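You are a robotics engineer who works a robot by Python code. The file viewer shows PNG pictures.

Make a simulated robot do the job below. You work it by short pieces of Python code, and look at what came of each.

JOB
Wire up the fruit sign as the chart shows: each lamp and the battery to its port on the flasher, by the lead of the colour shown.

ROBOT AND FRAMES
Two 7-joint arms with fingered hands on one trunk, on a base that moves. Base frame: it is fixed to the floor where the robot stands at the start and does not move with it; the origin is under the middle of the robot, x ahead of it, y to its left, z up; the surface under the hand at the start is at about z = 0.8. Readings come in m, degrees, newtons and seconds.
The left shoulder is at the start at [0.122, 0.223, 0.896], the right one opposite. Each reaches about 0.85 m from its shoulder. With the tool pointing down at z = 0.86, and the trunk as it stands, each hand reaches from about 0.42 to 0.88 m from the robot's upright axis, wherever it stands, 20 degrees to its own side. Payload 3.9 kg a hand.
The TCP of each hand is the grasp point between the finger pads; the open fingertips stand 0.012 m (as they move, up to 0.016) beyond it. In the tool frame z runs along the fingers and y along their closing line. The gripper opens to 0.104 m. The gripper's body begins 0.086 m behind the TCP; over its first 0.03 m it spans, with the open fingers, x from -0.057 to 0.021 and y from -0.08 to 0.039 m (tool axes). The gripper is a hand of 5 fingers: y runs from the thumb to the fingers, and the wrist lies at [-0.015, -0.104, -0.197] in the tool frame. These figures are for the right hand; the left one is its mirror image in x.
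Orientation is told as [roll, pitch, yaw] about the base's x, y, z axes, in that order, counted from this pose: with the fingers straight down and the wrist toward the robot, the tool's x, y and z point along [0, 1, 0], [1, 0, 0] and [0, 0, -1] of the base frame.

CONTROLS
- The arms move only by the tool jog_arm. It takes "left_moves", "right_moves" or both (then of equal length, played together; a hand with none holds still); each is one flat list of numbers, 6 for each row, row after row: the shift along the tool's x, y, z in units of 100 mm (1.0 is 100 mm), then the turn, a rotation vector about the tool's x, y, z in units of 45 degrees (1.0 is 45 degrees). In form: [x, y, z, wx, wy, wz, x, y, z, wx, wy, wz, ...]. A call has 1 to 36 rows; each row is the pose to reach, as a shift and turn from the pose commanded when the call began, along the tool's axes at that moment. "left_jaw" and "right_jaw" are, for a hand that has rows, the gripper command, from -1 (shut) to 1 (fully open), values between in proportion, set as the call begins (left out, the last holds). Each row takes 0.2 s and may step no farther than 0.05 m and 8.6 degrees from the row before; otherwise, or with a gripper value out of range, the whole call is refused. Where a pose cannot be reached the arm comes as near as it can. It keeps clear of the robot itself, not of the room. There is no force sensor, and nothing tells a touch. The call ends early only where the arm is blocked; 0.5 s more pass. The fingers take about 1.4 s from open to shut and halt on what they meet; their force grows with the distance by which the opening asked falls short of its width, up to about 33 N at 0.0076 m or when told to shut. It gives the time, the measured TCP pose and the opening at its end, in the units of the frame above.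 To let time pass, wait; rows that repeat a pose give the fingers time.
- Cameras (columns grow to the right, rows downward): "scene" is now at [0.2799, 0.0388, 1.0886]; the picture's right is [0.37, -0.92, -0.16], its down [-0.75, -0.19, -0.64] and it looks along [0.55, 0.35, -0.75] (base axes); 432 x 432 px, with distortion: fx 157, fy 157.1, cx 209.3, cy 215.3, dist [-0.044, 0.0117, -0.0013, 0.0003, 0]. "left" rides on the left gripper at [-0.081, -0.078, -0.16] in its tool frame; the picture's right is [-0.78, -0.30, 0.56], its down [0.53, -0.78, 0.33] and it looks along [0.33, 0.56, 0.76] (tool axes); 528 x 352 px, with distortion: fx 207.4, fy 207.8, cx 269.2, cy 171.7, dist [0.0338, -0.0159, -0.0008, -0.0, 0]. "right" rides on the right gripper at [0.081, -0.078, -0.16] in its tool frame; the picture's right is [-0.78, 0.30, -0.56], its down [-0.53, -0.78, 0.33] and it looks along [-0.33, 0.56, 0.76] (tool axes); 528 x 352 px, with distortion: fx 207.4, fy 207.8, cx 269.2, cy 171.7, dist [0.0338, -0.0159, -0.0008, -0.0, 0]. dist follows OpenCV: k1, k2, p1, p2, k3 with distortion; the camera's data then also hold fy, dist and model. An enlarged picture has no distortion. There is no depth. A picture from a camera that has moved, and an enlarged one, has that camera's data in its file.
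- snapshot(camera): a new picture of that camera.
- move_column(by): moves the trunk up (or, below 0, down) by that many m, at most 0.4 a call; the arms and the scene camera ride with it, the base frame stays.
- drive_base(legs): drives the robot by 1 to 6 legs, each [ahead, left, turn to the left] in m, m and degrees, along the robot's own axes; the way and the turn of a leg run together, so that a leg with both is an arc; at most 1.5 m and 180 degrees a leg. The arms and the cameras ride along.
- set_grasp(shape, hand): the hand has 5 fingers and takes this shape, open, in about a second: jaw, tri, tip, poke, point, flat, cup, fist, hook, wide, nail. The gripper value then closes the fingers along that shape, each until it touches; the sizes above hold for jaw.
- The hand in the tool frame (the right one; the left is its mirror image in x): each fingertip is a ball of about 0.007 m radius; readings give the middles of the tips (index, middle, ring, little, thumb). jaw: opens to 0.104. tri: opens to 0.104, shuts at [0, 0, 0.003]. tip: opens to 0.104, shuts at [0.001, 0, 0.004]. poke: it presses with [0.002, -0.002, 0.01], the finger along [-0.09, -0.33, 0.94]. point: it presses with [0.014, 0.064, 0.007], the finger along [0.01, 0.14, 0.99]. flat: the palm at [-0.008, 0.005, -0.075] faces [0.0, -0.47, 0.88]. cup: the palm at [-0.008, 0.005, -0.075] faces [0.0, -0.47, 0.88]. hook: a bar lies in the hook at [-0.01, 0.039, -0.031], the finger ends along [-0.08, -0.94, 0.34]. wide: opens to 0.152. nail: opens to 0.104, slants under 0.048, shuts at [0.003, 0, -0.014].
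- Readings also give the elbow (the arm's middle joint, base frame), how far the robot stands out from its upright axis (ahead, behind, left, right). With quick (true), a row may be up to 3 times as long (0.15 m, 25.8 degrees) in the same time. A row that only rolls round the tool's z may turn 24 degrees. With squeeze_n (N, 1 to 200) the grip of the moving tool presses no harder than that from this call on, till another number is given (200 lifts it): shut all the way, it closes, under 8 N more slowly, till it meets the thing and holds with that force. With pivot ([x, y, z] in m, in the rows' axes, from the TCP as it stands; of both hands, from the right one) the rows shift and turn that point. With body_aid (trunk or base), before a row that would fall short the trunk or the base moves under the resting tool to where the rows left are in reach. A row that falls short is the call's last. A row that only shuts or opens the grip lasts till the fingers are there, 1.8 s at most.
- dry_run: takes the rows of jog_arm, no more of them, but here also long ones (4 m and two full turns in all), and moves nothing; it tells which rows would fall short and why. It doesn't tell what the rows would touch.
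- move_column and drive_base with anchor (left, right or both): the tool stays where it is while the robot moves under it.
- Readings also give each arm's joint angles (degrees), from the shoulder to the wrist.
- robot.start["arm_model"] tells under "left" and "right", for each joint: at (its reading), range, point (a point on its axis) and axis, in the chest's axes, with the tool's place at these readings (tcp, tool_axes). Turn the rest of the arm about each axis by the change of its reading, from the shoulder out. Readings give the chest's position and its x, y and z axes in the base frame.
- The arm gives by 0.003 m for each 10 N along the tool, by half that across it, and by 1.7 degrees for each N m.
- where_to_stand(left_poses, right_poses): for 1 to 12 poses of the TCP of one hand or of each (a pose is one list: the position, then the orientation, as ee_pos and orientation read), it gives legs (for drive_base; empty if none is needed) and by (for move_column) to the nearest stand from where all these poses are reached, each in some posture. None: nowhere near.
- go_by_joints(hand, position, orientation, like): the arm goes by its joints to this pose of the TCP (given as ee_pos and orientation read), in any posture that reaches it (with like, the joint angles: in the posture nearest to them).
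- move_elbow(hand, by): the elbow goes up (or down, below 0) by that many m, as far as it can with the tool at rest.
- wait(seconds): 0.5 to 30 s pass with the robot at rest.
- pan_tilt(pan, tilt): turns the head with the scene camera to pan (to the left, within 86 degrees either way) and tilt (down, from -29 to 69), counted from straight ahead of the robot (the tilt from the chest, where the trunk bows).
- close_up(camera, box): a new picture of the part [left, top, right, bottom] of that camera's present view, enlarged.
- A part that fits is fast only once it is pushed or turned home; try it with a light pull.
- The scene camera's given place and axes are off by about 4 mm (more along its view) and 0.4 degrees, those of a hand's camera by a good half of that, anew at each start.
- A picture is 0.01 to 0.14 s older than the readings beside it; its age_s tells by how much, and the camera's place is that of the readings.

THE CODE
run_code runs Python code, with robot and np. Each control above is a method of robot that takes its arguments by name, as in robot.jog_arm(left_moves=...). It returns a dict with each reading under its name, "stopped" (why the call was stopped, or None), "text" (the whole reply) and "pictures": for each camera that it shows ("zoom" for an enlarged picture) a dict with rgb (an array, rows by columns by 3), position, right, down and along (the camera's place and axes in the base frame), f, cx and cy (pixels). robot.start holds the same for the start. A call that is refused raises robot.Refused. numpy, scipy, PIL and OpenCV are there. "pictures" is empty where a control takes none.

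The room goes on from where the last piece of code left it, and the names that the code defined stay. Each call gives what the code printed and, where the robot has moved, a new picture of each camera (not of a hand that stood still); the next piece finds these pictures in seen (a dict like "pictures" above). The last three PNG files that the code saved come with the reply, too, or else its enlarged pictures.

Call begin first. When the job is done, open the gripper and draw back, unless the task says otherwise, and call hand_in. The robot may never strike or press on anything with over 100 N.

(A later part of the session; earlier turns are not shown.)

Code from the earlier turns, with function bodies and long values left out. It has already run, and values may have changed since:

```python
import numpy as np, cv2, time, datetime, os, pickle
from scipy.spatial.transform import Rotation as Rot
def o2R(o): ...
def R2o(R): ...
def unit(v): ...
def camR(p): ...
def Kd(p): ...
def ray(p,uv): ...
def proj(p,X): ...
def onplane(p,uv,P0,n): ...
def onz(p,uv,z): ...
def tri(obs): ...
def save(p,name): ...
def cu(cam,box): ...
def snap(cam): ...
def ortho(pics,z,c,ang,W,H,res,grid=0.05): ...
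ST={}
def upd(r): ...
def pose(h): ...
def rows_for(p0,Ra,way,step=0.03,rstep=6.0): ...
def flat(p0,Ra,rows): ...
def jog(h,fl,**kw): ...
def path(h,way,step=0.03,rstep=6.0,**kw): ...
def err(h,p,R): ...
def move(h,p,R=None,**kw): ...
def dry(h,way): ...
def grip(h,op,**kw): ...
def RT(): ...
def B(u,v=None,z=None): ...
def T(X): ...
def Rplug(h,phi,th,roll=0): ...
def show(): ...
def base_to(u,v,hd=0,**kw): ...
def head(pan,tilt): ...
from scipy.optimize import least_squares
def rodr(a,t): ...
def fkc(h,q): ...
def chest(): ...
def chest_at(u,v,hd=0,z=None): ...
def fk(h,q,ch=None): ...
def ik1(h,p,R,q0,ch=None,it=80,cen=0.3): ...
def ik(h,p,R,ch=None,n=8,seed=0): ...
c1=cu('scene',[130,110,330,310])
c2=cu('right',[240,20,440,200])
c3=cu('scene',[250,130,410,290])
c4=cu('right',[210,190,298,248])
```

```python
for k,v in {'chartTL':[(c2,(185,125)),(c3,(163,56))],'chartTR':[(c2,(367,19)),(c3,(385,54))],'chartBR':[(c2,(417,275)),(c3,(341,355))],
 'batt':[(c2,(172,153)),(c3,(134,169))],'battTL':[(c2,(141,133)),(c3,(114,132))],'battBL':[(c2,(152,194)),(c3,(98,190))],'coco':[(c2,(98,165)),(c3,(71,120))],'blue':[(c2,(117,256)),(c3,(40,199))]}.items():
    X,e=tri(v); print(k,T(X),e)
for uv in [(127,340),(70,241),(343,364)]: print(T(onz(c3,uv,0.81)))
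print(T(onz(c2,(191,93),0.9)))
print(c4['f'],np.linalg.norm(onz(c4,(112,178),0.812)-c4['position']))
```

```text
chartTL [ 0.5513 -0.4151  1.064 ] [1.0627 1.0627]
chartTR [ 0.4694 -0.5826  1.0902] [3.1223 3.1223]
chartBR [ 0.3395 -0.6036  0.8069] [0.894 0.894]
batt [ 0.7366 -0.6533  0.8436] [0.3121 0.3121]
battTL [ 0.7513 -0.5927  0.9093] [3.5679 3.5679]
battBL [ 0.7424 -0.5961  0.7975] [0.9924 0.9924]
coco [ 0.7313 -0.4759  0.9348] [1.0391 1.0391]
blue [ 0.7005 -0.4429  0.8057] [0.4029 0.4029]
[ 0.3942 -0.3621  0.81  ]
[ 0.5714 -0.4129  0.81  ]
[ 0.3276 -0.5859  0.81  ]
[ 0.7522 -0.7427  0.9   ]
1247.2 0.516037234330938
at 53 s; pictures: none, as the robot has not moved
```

```python
lib5=r'''
from scipy.spatial import ConvexHull
OBS={}
def set_obs(name,pts): OBS[name]=ConvexHull(np.array(pts,float)).equations
def boxp(u0,u1,v0,v1,z0,z1): return [[u,v,z] for u in(u0,u1) for v in(v0,v1) for z in(z0,z1)]
set_obs('table',boxp(0.265,0.92,-0.82,2.5,0.76,0.80))
set_obs('sign',boxp(0.728,0.76,-0.52,0.14,0.8,1.19))
set_obs('lamps',boxp(0.708,0.76,-0.50,0.12,0.98,1.08))
set_obs('batt',boxp(0.738,0.85,-0.75,-0.59,0.8,0.91))
set_obs('chart',[[0.39,-0.365,0.8],[0.325,-0.60,0.8],[0.575,-0.41,0.8],[0.51,-0.645,0.8],[0.48,-0.39,1.08],[0.55,-0.41,1.08],[0.42,-0.62,1.08],[0.48,-0.64,1.08]])
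def armpts(h,q,ch=None,pR=None):
    p,R,PT=fk(h,q,ch); s=1 if h=='right' else -1; pts=[]
    for t in np.linspace(0,1,5): pts.append(('upper',PT[1]+(PT[3]-PT[1])*t,0.065))
    for t in np.linspace(0,1,6): pts.append(('fore',PT[3]+(PT[5]-PT[3])*t,0.06-0.015*t))
    if pR is not None: p,R=pR
    for n,x,r in [('wrist',[-0.015,-0.104,-0.197],0.05),('wrist2',[-0.015,-0.07,-0.155],0.045),('palm',[-0.017,-0.02,-0.10],0.042),('cam',[0.081,-0.078,-0.16],0.025)]:
        pts.append((n,p+R@(np.array(x)*[s,1,1]),r))
    return pts
def clear(h,q,ch=None,pR=None):
    best=(9,'','')
    for n,X,r in armpts(h,q,ch,pR):
        x=T(X)
        for o,E in OBS.items():
            d=(E[:,:3]@x+E[:,3]).max()-r
            if d<best[0]: best=(round(float(d),3),n,o)
    return best
def check(h,way,ch=None,q=None):
    q=np.array(ST[h+'_joint angles'] if q is None else q,float); p0,Ra,_=fk(h,q,ch); worst=(9,);em=0;mm=999
    for p,R in rows_for(p0,Ra,way,0.03,8):
        q,e,m=ik1(h,p,R,q,ch,it=16,cen=0.05); c=clear(h,q,ch); em=max(em,e);mm=min(mm,m)
        if c[0]<worst[0]: worst=c
    return worst,round(em,4),round(mm),q.round()
CAL={c:np.zeros(6) for c in('scene','left','right')}
def fix(p,cam,c=None):
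    c=CAL[cam] if c is None else c
    R=camR(p); R=Rot.from_matrix(R).as_matrix(); R2=R@Rot.from_rotvec(c[3:]).as_matrix(); q=dict(p)
    q.update(position=np.array(p['position'])+R@c[:3],right=R2[:,0],down=R2[:,1],along=R2[:,2],raw=p,cam=cam); return q
def zoom(cam,X,half,full=None):
    full=full or snap(cam); uv=np.atleast_2d(proj(fix(full,cam),X)); c=(uv.max(0)+uv.min(0))/2
    H,W=full['rgb'].shape[:2]; hx=max(half,(uv[:,0].max()-uv[:,0].min())/2+8,((uv[:,1].max()-uv[:,1].min())/2+8)*W/H); hx=min(hx,W/2); hy=hx*H/W
    c=np.clip(c,[hx,hy],[W-hx,H-hy])
    return fix(cu(cam,[max(0,c[0]-hx),max(0,c[1]-hy),min(W,c[0]+hx),min(H,c[1]+hy)]),cam)
def inview(p,X,m=6):
    Xc=(np.array(X)-p['position'])@camR(p)
    if Xc[2]<0.02 or np.hypot(Xc[0],Xc[1])/Xc[2]>1.9: return False
    u,v=proj(p,X);H,W=p['rgb'].shape[:2]; return m<u<W-m and m<v<H-m
def patch(p,X,e1,e2,half,res):
    n=int(round(half/res)); g=np.arange(-n,n+1)*res; A,Bb=np.meshgrid(g,g)
    Pn=np.array(X)+A[...,None]*e1+Bb[...,None]*e2
    uv=proj(p,Pn.reshape(-1,3)).reshape(2*n+1,2*n+1,2).astype(np.float32)
    return cv2.remap(p['rgb'],uv[...,0],uv[...,1],cv2.INTER_CUBIC),g
def find_hole(p,X,kind,search=0.008):
    """returns pixel, score, patch; the face is the plane u=const"""
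    res=0.0002; e1,e2=B(0,-1,0),np.array([0,0,-1.]); Rr=0.013 if kind=='s' else 0.0056
    im,g=patch(p,X,e1,e2,search+Rr,res); gr=im.astype(np.float32).mean(2)
    n=int(round(Rr/res)); a=np.arange(-n,n+1)*res; rr=np.hypot(*np.meshgrid(a,a))
    sg=lambda x:1/(1+np.exp(-x/0.0003))
    t=(sg(rr-HR[kind])*(sg(RING-rr) if kind=='s' else 1)).astype(np.float32)
    m=cv2.matchTemplate(gr,t,cv2.TM_CCOEFF_NORMED); _,sc,_,(x,y)=cv2.minMaxLoc(m)
    if 0<x<m.shape[1]-1 and 0<y<m.shape[0]-1:
        dx=0.5*(m[y,x-1]-m[y,x+1])/(m[y,x-1]-2*m[y,x]+m[y,x+1]); dy=0.5*(m[y-1,x]-m[y+1,x])/(m[y-1,x]-2*m[y,x]+m[y+1,x])
    else: dx=dy=0; sc=0
    a1,a2=g[0]+(x+dx+n)*res,g[0]+(y+dy+n)*res
    im=im.copy(); cv2.drawMarker(im,(int(round(x+dx+n)),int(round(y+dy+n))),(255,0,0),cv2.MARKER_CROSS,8,1)
    return proj(p,np.array(X)+a1*e1+a2*e2),sc,im
HR={'s':0.003,'p':0.003}; RING=0.0105
SN=['apple','lime','grape','lemon','mango','berry','lychee','coconut']
LM={n:B(0.728,0.088-0.0803*i,0.937) for i,n in enumerate(SN)}
LM.update({'p%d'%(i+1):B(0.724,-0.044-0.0375*i,0.849) for i in range(9)})
LM['batt']=B(0.737,-0.653,0.845)
def kind(n): return 'p' if n[0]=='p' else 's'
def tile(ims,cols,sz=None):
    ims=[cv2.resize(i,sz,interpolation=cv2.INTER_AREA) if sz else i for i in ims]
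    h=max(i.shape[0] for i in ims);w=max(i.shape[1] for i in ims); rws=-(-len(ims)//cols); o=np.zeros((h*rws,w*cols,3),np.uint8)
    for k,i in enumerate(ims): o[(k//cols)*h:(k//cols)*h+i.shape[0],(k%cols)*w:(k%cols)*w+i.shape[1]]=i
    return o
def look_lm(cam,names=None,search=0.008,thr=0.7,half=None):
    full=snap(cam); ff=fix(full,cam); half=half or (36 if cam=='scene' else 50); todo=[n for n in (names or LM) if inview(ff,LM[n],10)]; out=[];ims=[]
    while todo:
        n0=todo[0]; u0=proj(ff,LM[n0]); grp=[n for n in todo if np.abs(proj(ff,LM[n])-u0).max()<half*0.9]
        z=zoom(cam,[LM[n] for n in grp],half,full)
        for n in grp:
            todo.remove(n); uv,sc,im=find_hole(z,LM[n],kind(n),search); 
            im=cv2.resize(im,(110,110),interpolation=cv2.INTER_AREA); cv2.putText(im,'%s %.2f'%(n,sc),(2,10),0,0.4,(255,255,0),1); ims.append(im)
            if sc>thr: out.append(dict(cam=cam,n=n,uv=uv,sc=sc,p={k:v for k,v in z['raw'].items() if k!='rgb'},base=tuple(ST['robot x, y, heading'])))
    return out,ims
'''
open('lib5.py','w').write(lib5); exec(lib5)
w=[(B(0.56,-0.22,0.95),Rplug('right',10,45))]
print(check('right',w))
path('right',w); show()
t=time.time(); o,ims=look_lm('right',search=0.012); print(time.time()-t)
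save(tile(ims,6),'a.png')
```

```text
((0.098, 'upper', 'table'), np.float64(0.0), 3, array([ 144.,   36.,  -97.,   99., -121.,  102.,  -32.]))
left T [0.4501 0.3004 1.0806] o [-45.1, 0.0, 92.9] open 0.0976 q [149.9, 53.1, -73.9, 105.7, 67.1, -112.1, 122.2] elb [0.1669 0.4764 1.0333]
right T [ 0.5596 -0.2174  0.95  ] o [45.0, -0.3, -56.4] open 0.104 q [139.1, 36.8, -91.6, 99.8, -124.2, 104.7, -33.4] elb [ 0.2469 -0.402   1.02  ]
base T [-0.1218  0.0013] 0.10000000000000142 chest [-0.0348  0.0017  0.9149] trav [-0.05, 0.341] t 56.5
8.827357769012451
at 58 s; pictures: scene, right, a.png
```

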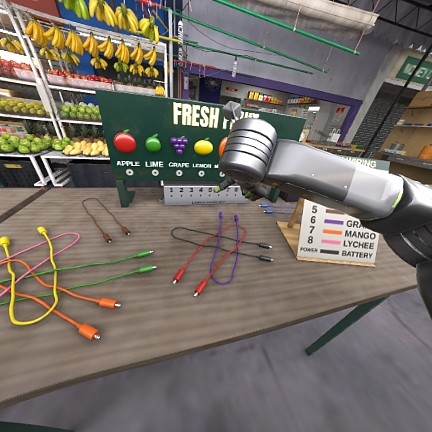

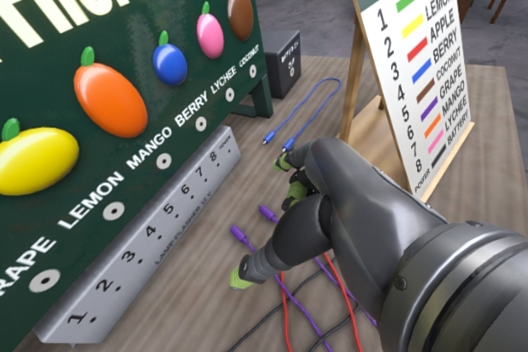

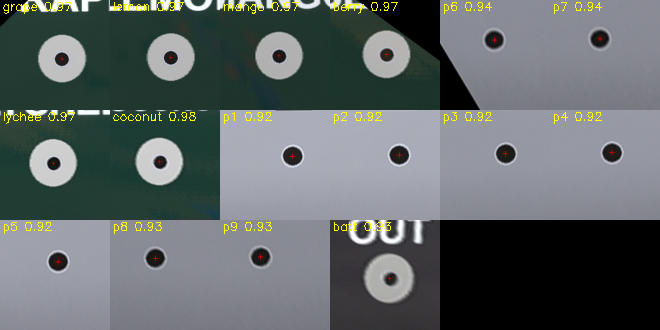

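```python
OB=list(o); cR=[snap('right')]
def go(h,way,minc=0.02,**kw):
    c=check(h,way)
    if c[0][0]<minc or c[1]>0.004: 
        print('NOT RUN',c); raise RuntimeError('check failed')
    return path(h,way,**kw)
for (u,v,z,ph,th,ro) in [(0.60,-0.24,0.88,0,45,0),(0.56,-0.12,0.95,25,60,0),(0.52,-0.05,1.02,50,50,0),(0.50,-0.15,1.08,40,70,20),(0.50,-0.2,1.12,30,40,0)]:
    try: go('right',[(B(u,v,z),Rplug('right',ph,th,ro))])
    except RuntimeError: continue
    upd(robot.wait(seconds=0.5))
    o,ims=look_lm('right',search=0.012); OB+=o; cR.append(snap('right')); print(len(o),err('right',B(u,v,z),Rplug('right',ph,th,ro)))
save(tile([c['rgb'] for c in cR],2),'a.png'); show()
```

```text
13 (array([-1.5784, -1.6175, -0.7   ]), array([ 0.1064,  0.2621, -0.1997]))
18 (array([ 1.4295,  1.5512, -0.1   ]), array([ 0.2228, -0.2009, -0.1   ]))
14 (array([ 0.5009, -0.4549, -0.9   ]), array([-0.0956,  0.0295, -0.3   ]))
15 (array([ 1.4379,  0.0102, -2.2   ]), array([ 0.1227, -0.174 ,  0.3318]))
18 (array([-1.6987, -1.3646,  1.8   ]), array([ 0.1208,  0.1594, -0.3   ]))
left T [0.4493 0.3006 1.0803] o [-45.2, 0.1, 92.8] open 0.0976 q [151.5, 52.9, -74.4, 105.1, 67.6, -112.2, 122.0] elb [0.1662 0.4757 1.0296]
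right T [ 0.4979 -0.2006  1.1218] o [40.0, 0.2, -37.3] open 0.104 q [157.9, 35.0, -82.8, 84.4, -105.8, 104.6, -65.9] elb [ 0.1995 -0.3938  1.0915]
base T [-0.1218  0.0013] 0.10000000000000142 chest [-0.0336  0.0014  0.9097] trav [-0.05, 0.341] t 77.2
at 79 s; pictures: scene, right, a.png
```

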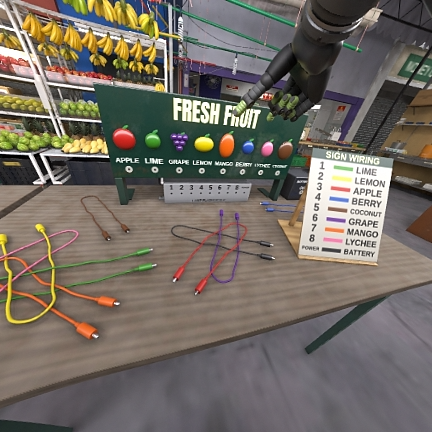

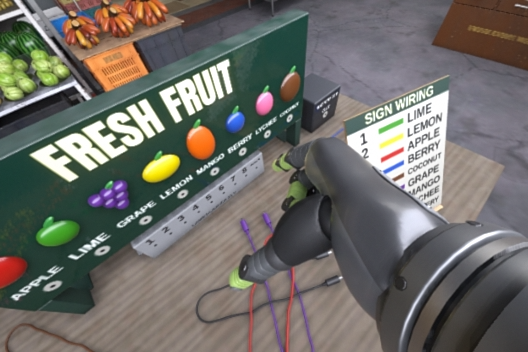

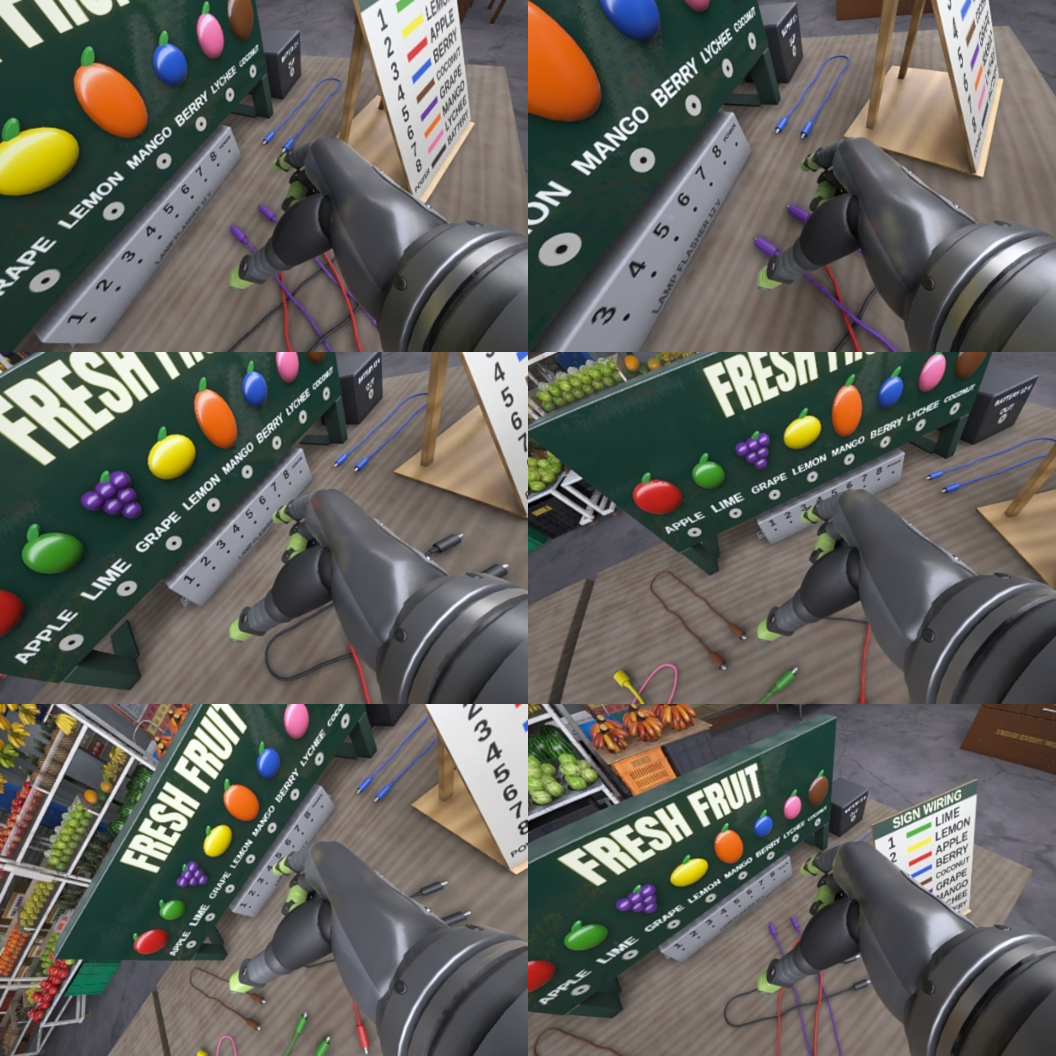

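```python
cL=[]
for (u,v,z,ph,th,ro) in [(0.52,0.15,1.0,-50,50,0),(0.56,0.08,0.93,-70,60,0),(0.48,0.1,0.92,-80,45,0),(0.45,0.15,1.08,-60,70,-20),(0.45,0.2,1.12,-60,45,0)]:
    try: go('left',[(B(u,v,z),Rplug('left',ph,th,ro))])
    except RuntimeError: continue
    upd(robot.wait(seconds=0.5))
    o,ims=look_lm('left',search=0.012); OB+=o; cL.append(snap('left')); print(len(o),err('left',B(u,v,z),Rplug('left',ph,th,ro)))
save(tile([c['rgb'] for c in cL],3,(352,235)),'a.png')
for pan,tilt in [(-15,10),(20,-10),(-45,20),(0,30)]:
    head(pan,tilt); o,ims=look_lm('scene',search=0.012); OB+=o; print(len(o))
lib6=r'''
def vkey(o): return (o['cam'],)+tuple(np.round(o['p']['position'],4))+tuple(np.round(o['p']['along'],3))
def bundle(OB,viewsig=(0.0004,0.001)):
    names=sorted({o['n'] for o in OB}); cams=['scene','left','right']; vs=sorted({vkey(o) for o in OB})
    x0=np.r_[np.concatenate([LM[n] for n in names]),np.concatenate([CAL[c] for c in cams]),np.zeros(6*len(vs))]; nL=3*len(names)
    D=np.array([unit([(o['uv'][0]-o['p']['cx'])/o['p']['f'],(o['uv'][1]-o['p']['cy'])/o['p']['f'],1]) for o in OB])
    Rs=np.array([Rot.from_matrix(camR(o['p'])).as_matrix() for o in OB]); Ps=np.array([o['p']['position'] for o in OB])
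    iL=[names.index(o['n']) for o in OB]; iC=[cams.index(o['cam']) for o in OB]; iV=[vs.index(vkey(o)) for o in OB]
    def res(x,withv=1):
        L=x[:nL].reshape(-1,3)[iL]; c=x[nL:nL+18].reshape(3,6)[iC]+withv*x[nL+18:].reshape(-1,6)[iV]
        Xc=Rot.from_rotvec(c[:,3:]).inv().apply(np.einsum('nij,ni->nj',Rs,L-Ps)-c[:,:3])
        return Xc-D*(Xc*D).sum(1)[:,None]
    sg=np.array([[.005]*3+[.008]*3,[.003]*3+[.005]*3,[.003]*3+[.005]*3]).ravel(); sv=np.tile([viewsig[0]]*3+[viewsig[1]]*3,len(vs))
    f=lambda x:np.r_[res(x).ravel()/0.0002,x[nL:nL+18]/sg,x[nL+18:]/sv,(x[:nL]-x0[:nL])/0.05]
    s=least_squares(f,x0,loss='soft_l1',f_scale=2,x_scale=0.001); x=s.x
    return {n:x[3*i:3*i+3] for i,n in enumerate(names)},{c:x[nL+6*i:nL+6*i+6] for i,c in enumerate(cams)},np.linalg.norm(res(x),axis=1)*1000,np.linalg.norm(res(x,0),axis=1)*1000,dict(zip(vs,x[nL+18:].reshape(-1,6)))
'''
open('lib6.py','w').write(lib6); exec(lib6)
L,C,e1,e0,V=bundle(OB)
for n in LM: print(n,T(L[n]))
for c in C: print(c,C[c][:3]*1000,np.degrees(C[c][3:]))
for k,v in V.items():
    m=[vkey(o)==k for o in OB]; print(k[0],sum(m),(v[:3]*1000).round(2),np.degrees(v[3:]).round(2),e1[m].mean().round(2),e0[m].mean().round(2))
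```

```text
12 (array([1.4471, 2.4441, 2.7   ]), array([0.358 , 0.0429, 0.3005]))
17 (array([-0.4242, -3.4498, -0.1   ]), array([-0.278 ,  0.1507,  0.2003]))
16 (array([-0.4692, -0.5014,  1.7   ]), array([-0.0595, -0.2765, -0.3003]))
17 (array([ 0.2825,  0.9953, -2.7   ]), array([-0.1364, -0.0146, -0.1657]))
15 (array([-0.381, -0.33 ,  1.4  ]), array([0.3201, 0.2598, 0.2003]))
18
15
15
18
apple [0.7314 0.091  0.935 ]
lime [0.7316 0.0088 0.935 ]
grape [ 0.7318 -0.0734  0.9349]
lemon [ 0.732  -0.1556  0.9349]
mango [ 0.7321 -0.2378  0.9349]
berry [ 0.7324 -0.32    0.9348]
lychee [ 0.7326 -0.4024  0.9348]
coconut [ 0.7329 -0.4848  0.9347]
p1 [ 0.7317 -0.0443  0.8446]
p2 [ 0.7317 -0.0824  0.8446]
p3 [ 0.7319 -0.1205  0.8446]
p4 [ 0.7319 -0.1586  0.8446]
p5 [ 0.7319 -0.1967  0.8446]
p6 [ 0.7321 -0.2348  0.8446]
p7 [ 0.7322 -0.2729  0.8445]
p8 [ 0.7322 -0.311   0.8445]
p9 [ 0.7323 -0.3492  0.8445]
batt [ 0.7333 -0.6584  0.8444]
scene [ 3.8109  0.4698 -1.5363] [0.0526 0.1886 0.125 ]
left [2.3438 4.22   3.6059] [ 0.1708 -0.1474 -0.0734]
right [ 2.1919 -2.6165 -5.9811] [-0.145   0.0051  0.2523]
left 14 [ 0.27  0.05 -0.05] [ 0.02  0.06 -0.12] 0.05 1.36
left 3 [ 0.19 -0.05 -0.11] [ 0.01  0.06 -0.02] 0.09 0.75
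left 3 [-0.15 -0.02  0.06] [ 0.   -0.04  0.01] 0.03 0.53
left 7 [-0.19  0.01  0.08] [-0.   -0.04  0.02] 0.03 0.71
left 5 [-0.12  0.05  0.09] [-0.01 -0.04  0.02] 0.03 0.68
left 16 [-0.15 -0.03 -0.08] [-0.01 -0.04  0.05] 0.05 0.4
left 3 [ 0.28  0.14 -0.12] [-0.02  0.05  0.03] 0.07 0.89
left 6 [ 0.39  0.18 -0.11] [-0.02  0.04  0.03] 0.04 0.86
left 3 [ 0.14  0.18 -0.19] [-0.03  0.04  0.02] 0.03 0.87
left 9 [-0.34 -0.23  0.32] [ 0.03 -0.05 -0.05] 0.05 1.0
left 8 [-0.26 -0.23  0.18] [ 0.04 -0.06 -0.03] 0.03 1.07
right 4 [-0.21 -0.07 -0.07] [ 0.02  0.   -0.03] 0.07 0.57
right 10 [-0.22  0.02 -0.25] [ 0.01 -0.01 -0.04] 0.05 0.36
right 7 [-0.   -0.16  0.15] [ 0.03 -0.01  0.02] 0.06 0.47
right 7 [ 0.13 -0.16  0.26] [ 0.01 -0.    0.01] 0.07 0.19
right 1 [-0.   -0.02 -0.01] [ 0. -0. -0.] 0.01 0.08
right 2 [ 0.1  -0.03  0.07] [0.   0.01 0.  ] 0.05 0.24
right 16 [ 0.38 -0.01  0.4 ] [-0.03 -0.01  0.04] 0.06 0.5
right 3 [-0.44 -0.1  -0.2 ] [ 0.01 -0.09  0.03] 0.06 1.4
right 15 [-0.71  0.06 -0.38] [ 0.02 -0.07  0.02] 0.05 1.43
right 1 [0.41 0.36 0.22] [-0.02  0.05 -0.04] 0.14 1.09
right 1 [0.38 0.45 0.18] [-0.03  0.05 -0.03] 0.14 1.11
right 1 [0.19 0.26 0.1 ] [-0.07  0.04  0.02] 0.08 1.3
right 2 [0.28 0.41 0.19] [-0.07  0.04  0.01] 0.06 1.21
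right 3 [0.35 0.4  0.11] [-0.04  0.05 -0.03] 0.06 1.04
right 4 [0.26 0.44 0.32] [-0.05  0.05 -0.02] 0.06 1.07
right 4 [0.32 0.55 0.21] [-0.06  0.05 -0.02] 0.05 1.19
right 1 [-0.3  -0.25 -0.24] [ 0.01 -0.03  0.02] 0.11 0.72
right 2 [-0.13 -0.45 -0.27] [ 0.09 -0.03 -0.  ] 0.06 1.38
right 4 [-0.18 -0.48 -0.2 ] [ 0.06 -0.03  0.01] 0.07 0.91
right 2 [-0.18 -0.55 -0.34] [ 0.07 -0.03  0.01] 0.09 1.12
right 3 [-0.21 -0.25 -0.12] [ 0.02 -0.02  0.02] 0.06 0.54
right 1 [-0.27 -0.39 -0.21] [ 0.03 -0.03  0.02] 0.12 0.82
scene 18 [-0.12  0.11 -0.09] [-0.   -0.01  0.01] 0.05 0.15
scene 15 [-0.11 -0.15 -0.05] [ 0.02 -0.02 -0.  ] 0.05 0.41
scene 15 [ 0.06 -0.02  0.14] [-0.01  0.02  0.  ] 0.03 0.38
scene 18 [ 0.2   0.06 -0.  ] [-0.01  0.   -0.01] 0.05 0.25
at 108 s; pictures: scene, left, a.png
```

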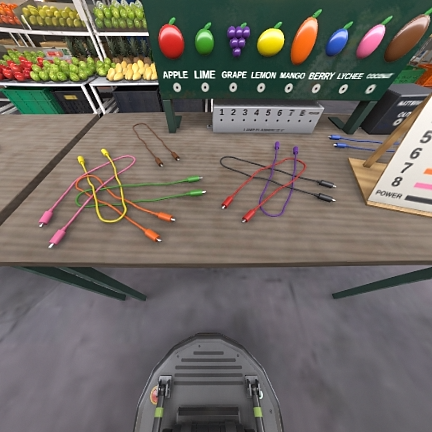

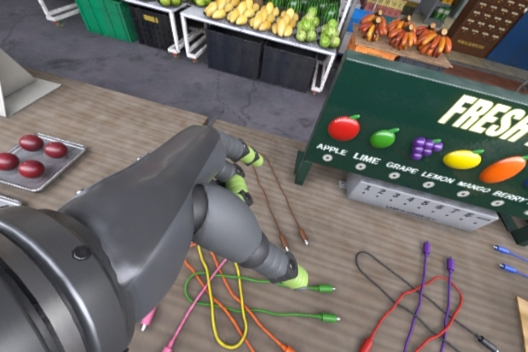

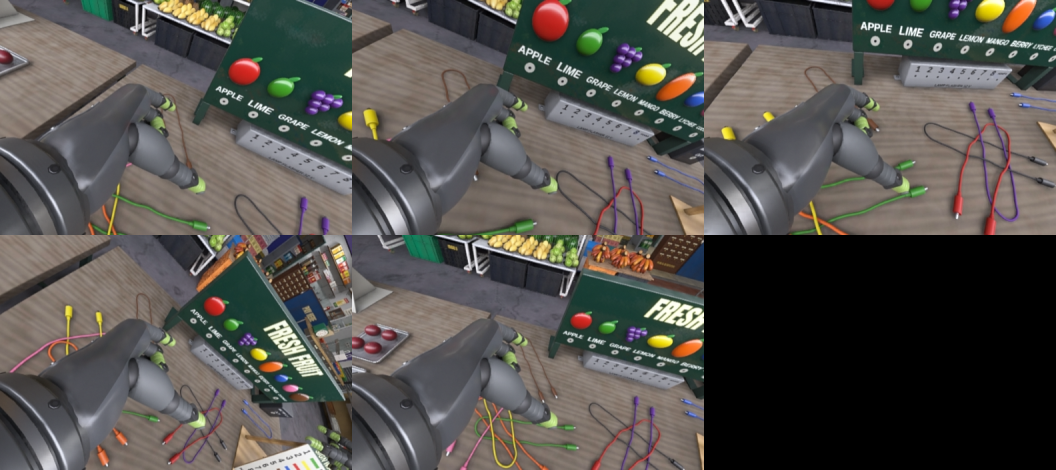

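```python
LM.update(L); CAL.update(C)
go('left',[(B(0.42,0.33,1.08),Rplug('left',-60,45))])
head(0,-15); sc=fix(snap('scene'),'scene'); print(T(sc['position']))
zc=sc['position'][2]
go('right',[(B(0.42,0.0,zc),Rplug('right',90,40))])
grip('right',0.016); grip('right',0.016)
print(ST['right_fingertips'],ST['right_opening'])
p,R=pose('right')
z=zoom('scene',p+B(0,-0.04,0.03),55); im=z['rgb'].copy()
for dz in (-0.02,-0.01,0,0.01):
    a=proj(z,[p+B(0,0.05,dz),p+B(0,-0.15,dz)]).astype(int); cv2.line(im,tuple(a[0].tolist()),tuple(a[1].tolist()),(255,0,0) if dz==0 else (255,255,0),1)
for t in ST['right_fingertips']:
    a=proj(z,p+R@np.array(t)); cv2.circle(im,(int(a[0]),int(a[1])),2,(0,255,255),-1)
save(cv2.resize(im,None,fx=2,fy=2),'a.png')
z=zoom('right',p,44); save(z,'b.png')
```

```text
[ 0.1819 -0.0016  1.152 ]
[[0.0003, 0.0153, 0.004], [-0.0091, -0.0033, -0.047], [-0.0249, -0.007, -0.0549], [-0.0357, -0.0083, -0.0625], [-0.0003, -0.0163, 0.003]] 0.0166
at 119 s; pictures: scene, right, left, a.png, b.png
```

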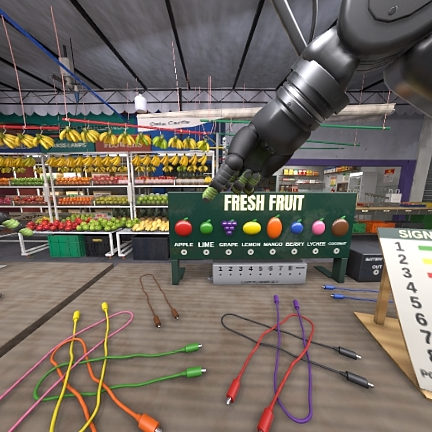

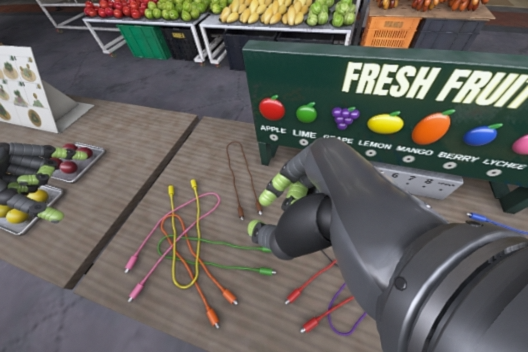

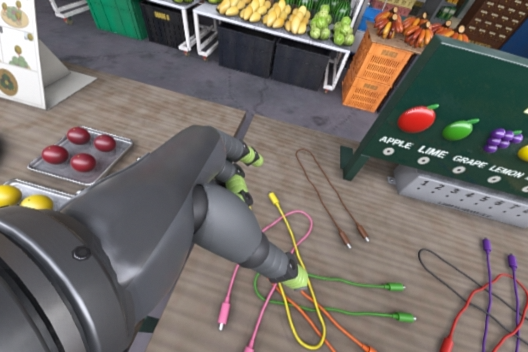

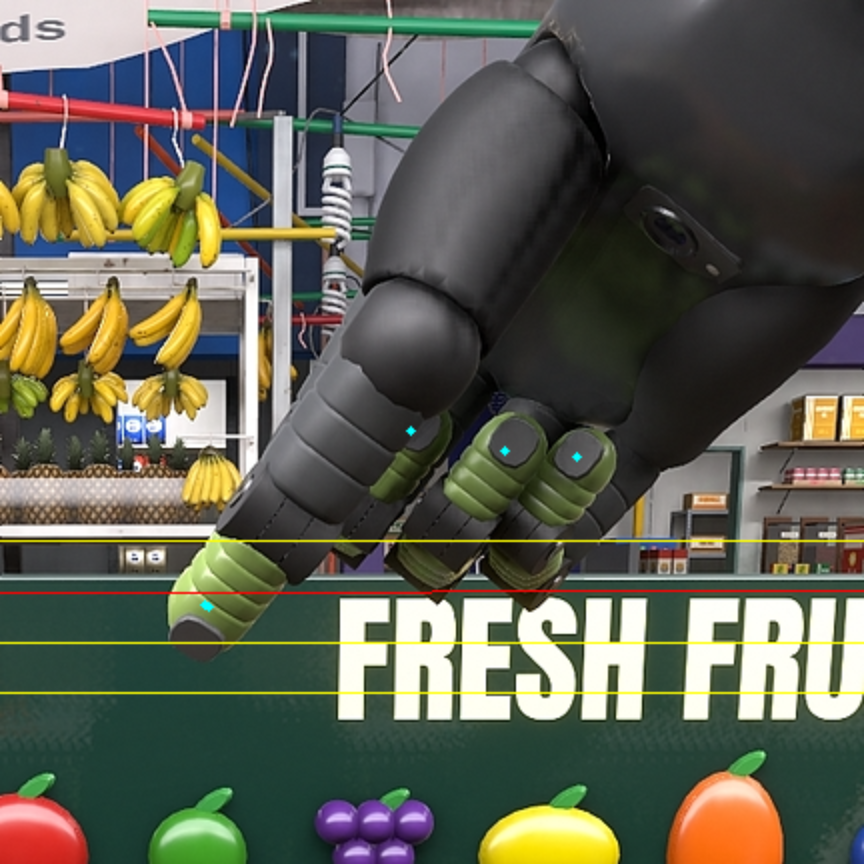

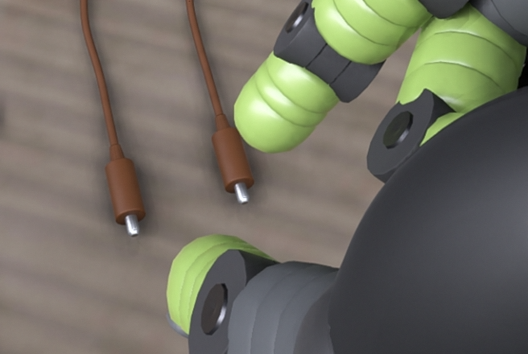

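```python
head(0,20)
za=zoom('scene',B(0.45,-0.16,0.8),62); zb=zoom('scene',B(0.43,0.28,0.8),62)
save(cv2.resize(np.hstack([za['rgb'],zb['rgb']]),None,fx=1.5,fy=1.5,interpolation=cv2.INTER_CUBIC),'a.png')
zg=zoom('scene',B(0.45,0.04,0.807),36); save(cv2.resize(zg['rgb'],None,fx=2,fy=2,interpolation=cv2.INTER_CUBIC),'b.png')
```

```text
at 124 s; pictures: scene, a.png, b.png
```

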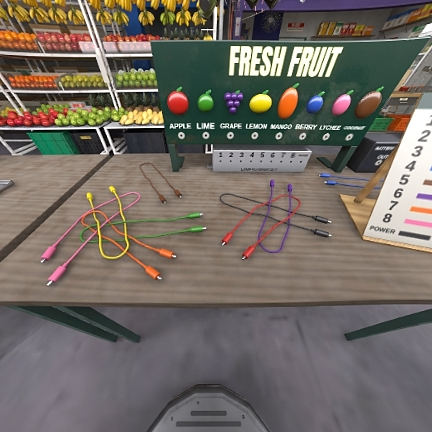

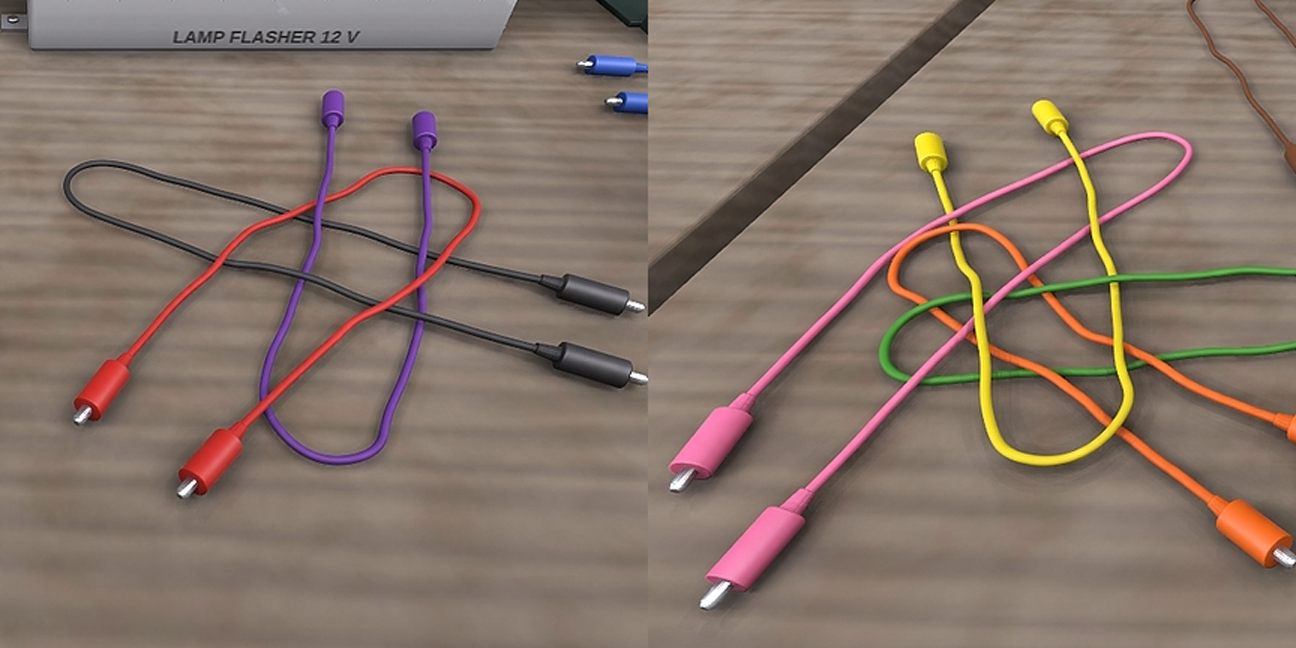

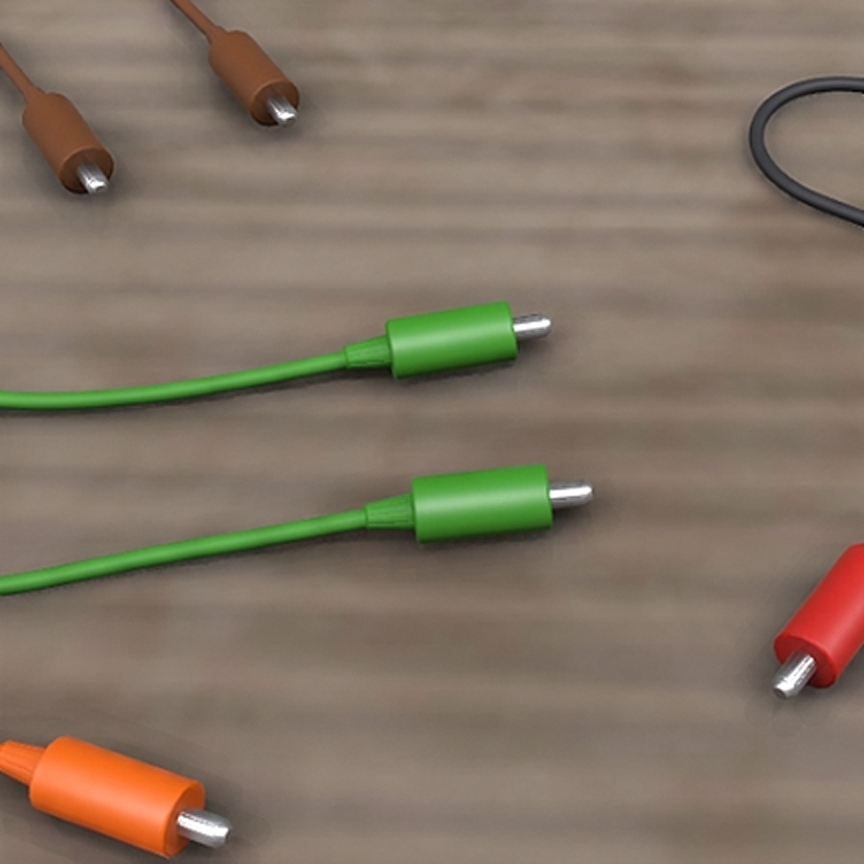

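```python
lib7=r'''
PL=dict(r=0.007,L=0.030,pin=0.010,pr=0.0024,tail=0.011,t0=0.0036,t1=0.0024)
ZT=0.800
def sig(x): return 1/(1+np.exp(-np.clip(x,-30,30)))
HUE=dict(red=(358,12,0.5,0.2,2),orange=(22,10,0.62,0.5,2),brown=(20,12,0.44,0.12,0.72),yellow=(53,12,0.5,0.35,2),green=(116,20,0.38,0.15,2),blue=(225,16,0.42,0.2,2),purple=(275,18,0.4,0.15,2),pink=(332,15,0.25,0.35,2))
def cmask(rgb,col):
    f=cv2.GaussianBlur(rgb,(0,0),0.8).astype(np.float32)/255; hsv=cv2.cvtColor(f,cv2.COLOR_RGB2HSV); H,S,V=hsv[...,0],hsv[...,1],hsv[...,2]
    if col=='black': return (sig((0.42-V)/0.02)*sig((0.03-(f[...,0]-f[...,2]))/0.006)*sig((0.3-S)/0.03)).astype(np.float32)
    h,dh,s,v0,v1=HUE[col]; d=np.abs((H-h+180)%360-180)
    return (sig((dh-d)/1.5)*sig((S-s)/0.025)*sig((V-v0)/0.02)*sig((v1-V)/0.02)).astype(np.float32)
def pj(p,X):
    Xc=(np.asarray(X)-p['position'])@camR(p); return np.stack([Xc[...,0]/Xc[...,2]*p['f']+p['cx'],Xc[...,1]/Xc[...,2]*p['f']+p['cy']],-1)
def samp(im,uv):
    sh=uv.shape[:-1]; u=uv.reshape(-1,1,2).astype(np.float32); out=[]
    for i in range(0,len(u),30000): out.append(cv2.remap(im,u[i:i+30000,:,0],u[i:i+30000,:,1],cv2.INTER_LINEAR,borderMode=cv2.BORDER_CONSTANT,borderValue=0))
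    return np.concatenate(out).reshape(sh+im.shape[2:])
def segd(uv,a,b):
    t=np.clip(((uv-a)@(b-a))/max(1e-9,(b-a)@(b-a)),0,1); return np.linalg.norm(uv-a-t[:,None]*(b-a),axis=1)
def contour(p,c,d,P=None):
    """model points (s along axis, offset vector), image normals, kinds"""
    P=P or PL; r,L=P['r'],P['L']; w=c-p['position']; D=np.linalg.norm(w); w=w/D; n=unit(np.cross(d,w)); m=np.cross(n,d); k=p['f']/(D*(w@p['along']))
    if m@w<0: m=-m
    pts=[]
    for sg in(1,-1):
        for s in np.linspace(-L/2+0.002,L/2-0.002,14): pts.append((s,sg*n*r,sg*n,0))
        for t in np.linspace(0.15,0.9,6): pts.append((-L/2-t*P['tail'],sg*n*(P['t0']+(P['t1']-P['t0'])*t),sg*n,1))
    dp=unit(d-w*(d@w))
    for sg in(1,-1):
        mm=m if (m@dp)*sg>0 else -m
        for a in np.linspace(-1.15,1.15,11):
            o=(np.sin(a)*n+np.cos(a)*mm); tg=np.cos(a)*n-np.sin(a)*mm; nn=unit(np.cross(tg,w)); nn=nn*np.sign(nn@dp*sg)
            pts.append((sg*L/2,o*(r-0.0003),nn,2 if sg>0 else 3))
    S=np.array([q[0] for q in pts]);O=np.array([q[1] for q in pts]);N=np.array([q[2] for q in pts]);K=np.array([q[3] for q in pts])
    X=c+S[:,None]*d+O; uv=pj(p,X); keep=np.ones(len(S),bool)
    e=pj(p,np.array([c+d*L/2,c+d*(L/2+P['pin']),c-d*L/2,c-d*(L/2+P['tail']+0.01)]))
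    keep&=~((K==2)&(segd(uv,e[0],e[1])<k*(P['pr']+0.001)))
    keep&=~((K==3)&(segd(uv,e[2],e[3])<k*(P['t0']+0.001)))
    keep&=~((K==1)&((-L/2-S)*np.linalg.norm(d-w*(d@w))<r*abs(d@w)+0.001))
    H,W=p['rgb'].shape[:2]; keep&=(uv[:,0]>3)&(uv[:,0]<W-4)&(uv[:,1]>3)&(uv[:,1]<H-4)
    for a,b,rad in p.get('occ',[]):
        Q=a+np.linspace(0,1,8)[:,None]*(b-a); V=X-p['position']; ln=np.linalg.norm(V,axis=1); V=V/ln[:,None]
        t=np.minimum((Q-p['position'])@V.T,ln[None]); ds=np.linalg.norm(Q[:,None]-p['position']-t[...,None]*V[None],axis=2).min(0); keep&=ds>rad
    return S[keep],O[keep],N[keep],K[keep]
def rscore(p,c,d):
    S,O,N,K=contour(p,c,d); X=c+S[:,None]*d+O
    if len(S)==0: return 0
    a=samp(p['M'],pj(p,X-N*0.0018)); b=samp(p['M'],pj(p,X+N*0.0018))
    return float(((a-b)*np.where(K==1,1.5,1)).sum())/70
def dirv(phi,el=0): a,e=np.radians(phi),np.radians(el); return B(np.cos(a)*np.cos(e),np.sin(a)*np.cos(e),np.sin(e))
def angs(d): t=T(d); return np.degrees(np.arctan2(t[1],t[0])),np.degrees(np.arcsin(t[2]))
def edges(p,c,d,rng,P=None):
    S,O,N,K=contour(p,c,d,P)
    if len(S)==0: return S,O,N,K,np.zeros((0,2)),np.zeros((0,2))
    X=c+S[:,None]*d+O; st=0.0001; n=int(rng/st)+12; t=np.arange(-n,n+1)*st
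    uv=pj(p,X[:,None]+t[None,:,None]*N[:,None]); M=samp(p['M'],uv); C=samp(p['G'],uv)
    cs=np.cumsum(np.pad(M,((0,0),(1,0))),1); w=9; idx=np.arange(12,2*n-11)
    step=((cs[:,idx]-cs[:,idx-w])-(cs[:,idx+1+w]-cs[:,idx+1]))/w
    sc=step*np.exp(-0.3*(t[idx]/rng)**2); j=idx[sc.argmax(1)]; ok=step[np.arange(len(S)),sc.argmax(1)]>0.45
    g=np.zeros(M.shape); g[:,2:-2]=np.linalg.norm(C[:,4:]-C[:,:-4],axis=2); tt=np.zeros(len(S))
    for i in range(len(S)):
        gg=g[i,j[i]-5:j[i]+6]**3; tt[i]=(gg*t[j[i]-5:j[i]+6]).sum()/max(1e-9,gg.sum())
    E=pj(p,X+tt[:,None]*N); tg=np.cross(N,X-p['position']); tg/=np.linalg.norm(tg,axis=1)[:,None]
    ti=pj(p,X+tg*1e-3)-pj(p,X); ni=np.stack([ti[:,1],-ti[:,0]],1); ni/=np.linalg.norm(ni,axis=1)[:,None]
    ni=ni/np.abs(((pj(p,X+N*1e-3)-pj(p,X))*ni).sum(1))[:,None]
    return S[ok],O[ok],N[ok],K[ok],E[ok],ni[ok]
def prep(p,col):
    p['M']=cmask(p['rgb'],col); p['G']=cv2.GaussianBlur(p['rgb'],(0,0),0.7).astype(np.float32); return p
def refine(ps,c,d,prior=None,rngs=(0.003,0.002,0.0012,0.001),dims=False):
    P=dict(PL)
    for rng in rngs:
        Es=[edges(p,c,d,rng,P) for p in ps]; a=unit(np.cross(d,[0.01,0.02,1])); b=np.cross(d,a)
        def un(x): return c+x[:3]*1e-3,unit(d+(x[3]*a+x[4]*b)*0.05)
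        def f(x):
            c2,d2=un(x); Rr=Rot.from_rotvec(np.cross(d,d2)).as_matrix(); out=[]
            for p,(S,O,N,K,E,ni) in zip(ps,Es):
                if len(S)==0: continue
                if dims: S=S+np.sign(S)*x[5]*0.5e-3*(K>0); O=O*(1+np.where(K==1,x[7]*1e-3/0.003,x[6]*1e-3/P['r']))[:,None]
                out.append(((pj(p,c2+S[:,None]*d2+O@Rr.T)-E)*ni).sum(1)/0.15)
            out.append(x*0.05)
            if prior: out.append(np.array(prior(c2,d2)))
            return np.concatenate(out)
        s=least_squares(f,np.zeros(8 if dims else 5),loss='cauchy',f_scale=max(1.5,rng*1500)); c,d=un(s.x)
        if dims: P['L']+=s.x[5]*1e-3;P['r']+=s.x[6]*1e-3;P['t0']+=s.x[7]*1e-3;P['t1']+=s.x[7]*1e-3
    n=[len(E[0]) for E in Es]; rs=s.fun[:sum(n)]*0.15
    for p,E in zip(ps,Es): p['E']=E[4]
    return c,d,dict(n=n,med=round(float(np.median(np.abs(rs))),3) if len(rs) else 9,**({'P':P} if dims else {}))
def overlay(p,c,d,half=0.035,size=330,marks=()):
    k=p['f']/((c-p['position'])@p['along']); u0=pj(p,c+d*0.004); sc=size/(2*half*k); A=np.array([[sc,0,size/2-sc*u0[0]],[0,sc,size/2-sc*u0[1]]])
    im=cv2.warpAffine(p['rgb'],A,(size,size),flags=cv2.INTER_CUBIC); tf=lambda uv:tuple(int(round(x*16)) for x in (A[:,:2]@uv+A[:,2]))
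    S,O,N,K=contour(p,c,d)
    for uv in pj(p,c+S[:,None]*d+O): cv2.circle(im,tf(uv),14,(0,255,255),-1,cv2.LINE_AA,4)
    e=c+d*(PL['L']/2+PL['pin']-PL['pr']); cv2.circle(im,tf(pj(p,e)),int(PL['pr']*k*sc*16),(255,0,255),1,cv2.LINE_AA,4)
    for X in marks: cv2.drawMarker(im,tuple(x//16 for x in tf(pj(p,X))),(255,255,0),cv2.MARKER_CROSS,8,1)
    return im
def find_on_table(ps,col,X0,rad=0.03,phi0=None,dphi=180,free=False):
    for p in ps: prep(p,col)
    zc=ZT+PL['r']; X0=np.array([X0[0],X0[1],zc]); p=ps[0]; g=np.arange(-rad-0.02,rad+0.02,0.001); A,Bb=np.meshgrid(g,g); G=X0+np.stack([A,Bb,0*A],-1)
    M=samp(p['M'],pj(p,G)); ker=cv2.getStructuringElement(cv2.MORPH_ELLIPSE,(11,11))
    Mo=cv2.morphologyEx(cv2.morphologyEx((M>0.5).astype(np.uint8),cv2.MORPH_CLOSE,np.ones((3,3),np.uint8)),cv2.MORPH_OPEN,ker); n,lab,st,ce=cv2.connectedComponentsWithStats(Mo)
    cs=[G[lab==i].mean(0) for i in range(1,n) if st[i,4]>120]; cs=[c for c in cs if np.linalg.norm(c-X0)<rad]
    c0=min(cs,key=lambda c:np.linalg.norm(c-X0)) if cs else X0
    best=max((sum(rscore(p,c0+dirv(ph)*s+dirv(ph+90)*t,dirv(ph)) for p in ps),ph,s,t) for ph in (np.arange(-180,180,10) if phi0 is None else phi0+np.arange(-dphi,dphi+1,7.5)) for s in(-0.004,0,0.004) for t in(-0.002,0,0.002))
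    _,ph,s,t=best; c,d=c0+dirv(ph)*s+dirv(ph+90)*t,dirv(ph)
    pr=(lambda c,d:[(c[2]-zc)/0.005,d[2]/0.2]) if free else (lambda c,d:[(c[2]-zc)/0.00003,d[2]/0.002])
    c,d,inf=refine(ps,c,d,pr); inf['sc']=[round(rscore(p,c,d),2) for p in ps]; inf['blob']=len(cs); return c,d,inf
'''
open('lib7.py','w').write(lib7); exec(lib7)
X0=onz(zg,(483/2,503/2),0.807); print(T(X0))
zr_=zoom('right',X0,44); 
t=time.time(); c,d,inf=find_on_table([zg,zr_],'green',X0,free=True); print(T(c),angs(d),inf,time.time()-t)
c,d,inf=refine([zg,zr_],c,d,dims=True); print(T(c),angs(d),inf)
save(tile([overlay(p,c,d,size=500) for p in (zg,zr_)],2),'a.png')
```

```text
[0.4285 0.0278 0.807 ]
[0.4277 0.0276 0.8081] (np.float64(-81.58980040790762), np.float64(-0.6355535461695818)) {'n': [45, 42], 'med': 0.169, 'sc': [0.76, 0.68], 'blob': 0} 1.7063789367675781
[0.4275 0.0284 0.8087] (np.float64(-81.79235672749392), np.float64(0.8235159532673257)) {'n': [50, 48], 'med': 0.104, 'P': {'r': np.float64(0.006683818761357715), 'L': np.float64(0.02816481974026529), 'pin': 0.01, 'pr': 0.0024, 'tail': 0.011, 't0': np.float64(0.0036329950397819247), 't1': np.float64(0.0024329950397819246)}}
at 126 s; pictures: a.png
```

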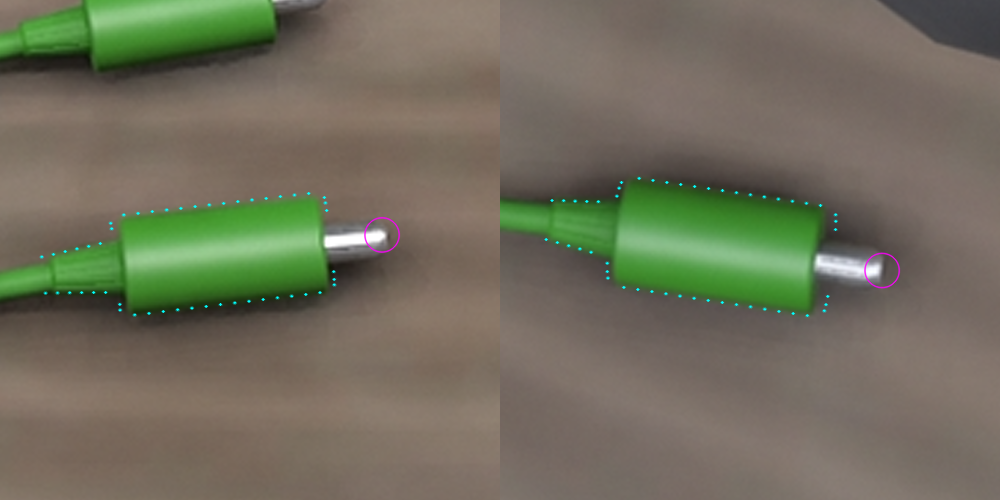

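```python
PL.update(r=0.0068,L=0.028,pin=0.0098,pr=0.0025,tail=0.0105,t0=0.0035,t1=0.0023)
im=np.hstack([za['rgb'],zb['rgb'],zg['rgb']])
cols=dict(red=(255,0,0),orange=(255,140,0),brown=(130,70,20),yellow=(255,255,0),green=(0,255,0),blue=(0,0,255),purple=(150,0,255),pink=(255,130,200),black=(255,255,255))
o=np.zeros_like(im,dtype=np.float32)
for k,v in cols.items(): o+=cmask(im,k)[...,None]*np.array(v)
save(np.clip(o,0,255).astype(np.uint8),'a.png')
print(zg['rgb'][251,235:250])
```

```text
[[149 201 140]
 [148 199 138]
 [146 198 137]
 [145 197 136]
 [144 197 136]
 [143 196 134]
 [142 195 133]
 [140 194 131]
 [139 192 129]
 [139 193 129]
 [138 193 128]
 [137 192 126]
 [136 191 125]
 [134 190 123]
 [135 190 123]]
at 126 s; pictures: a.png
```

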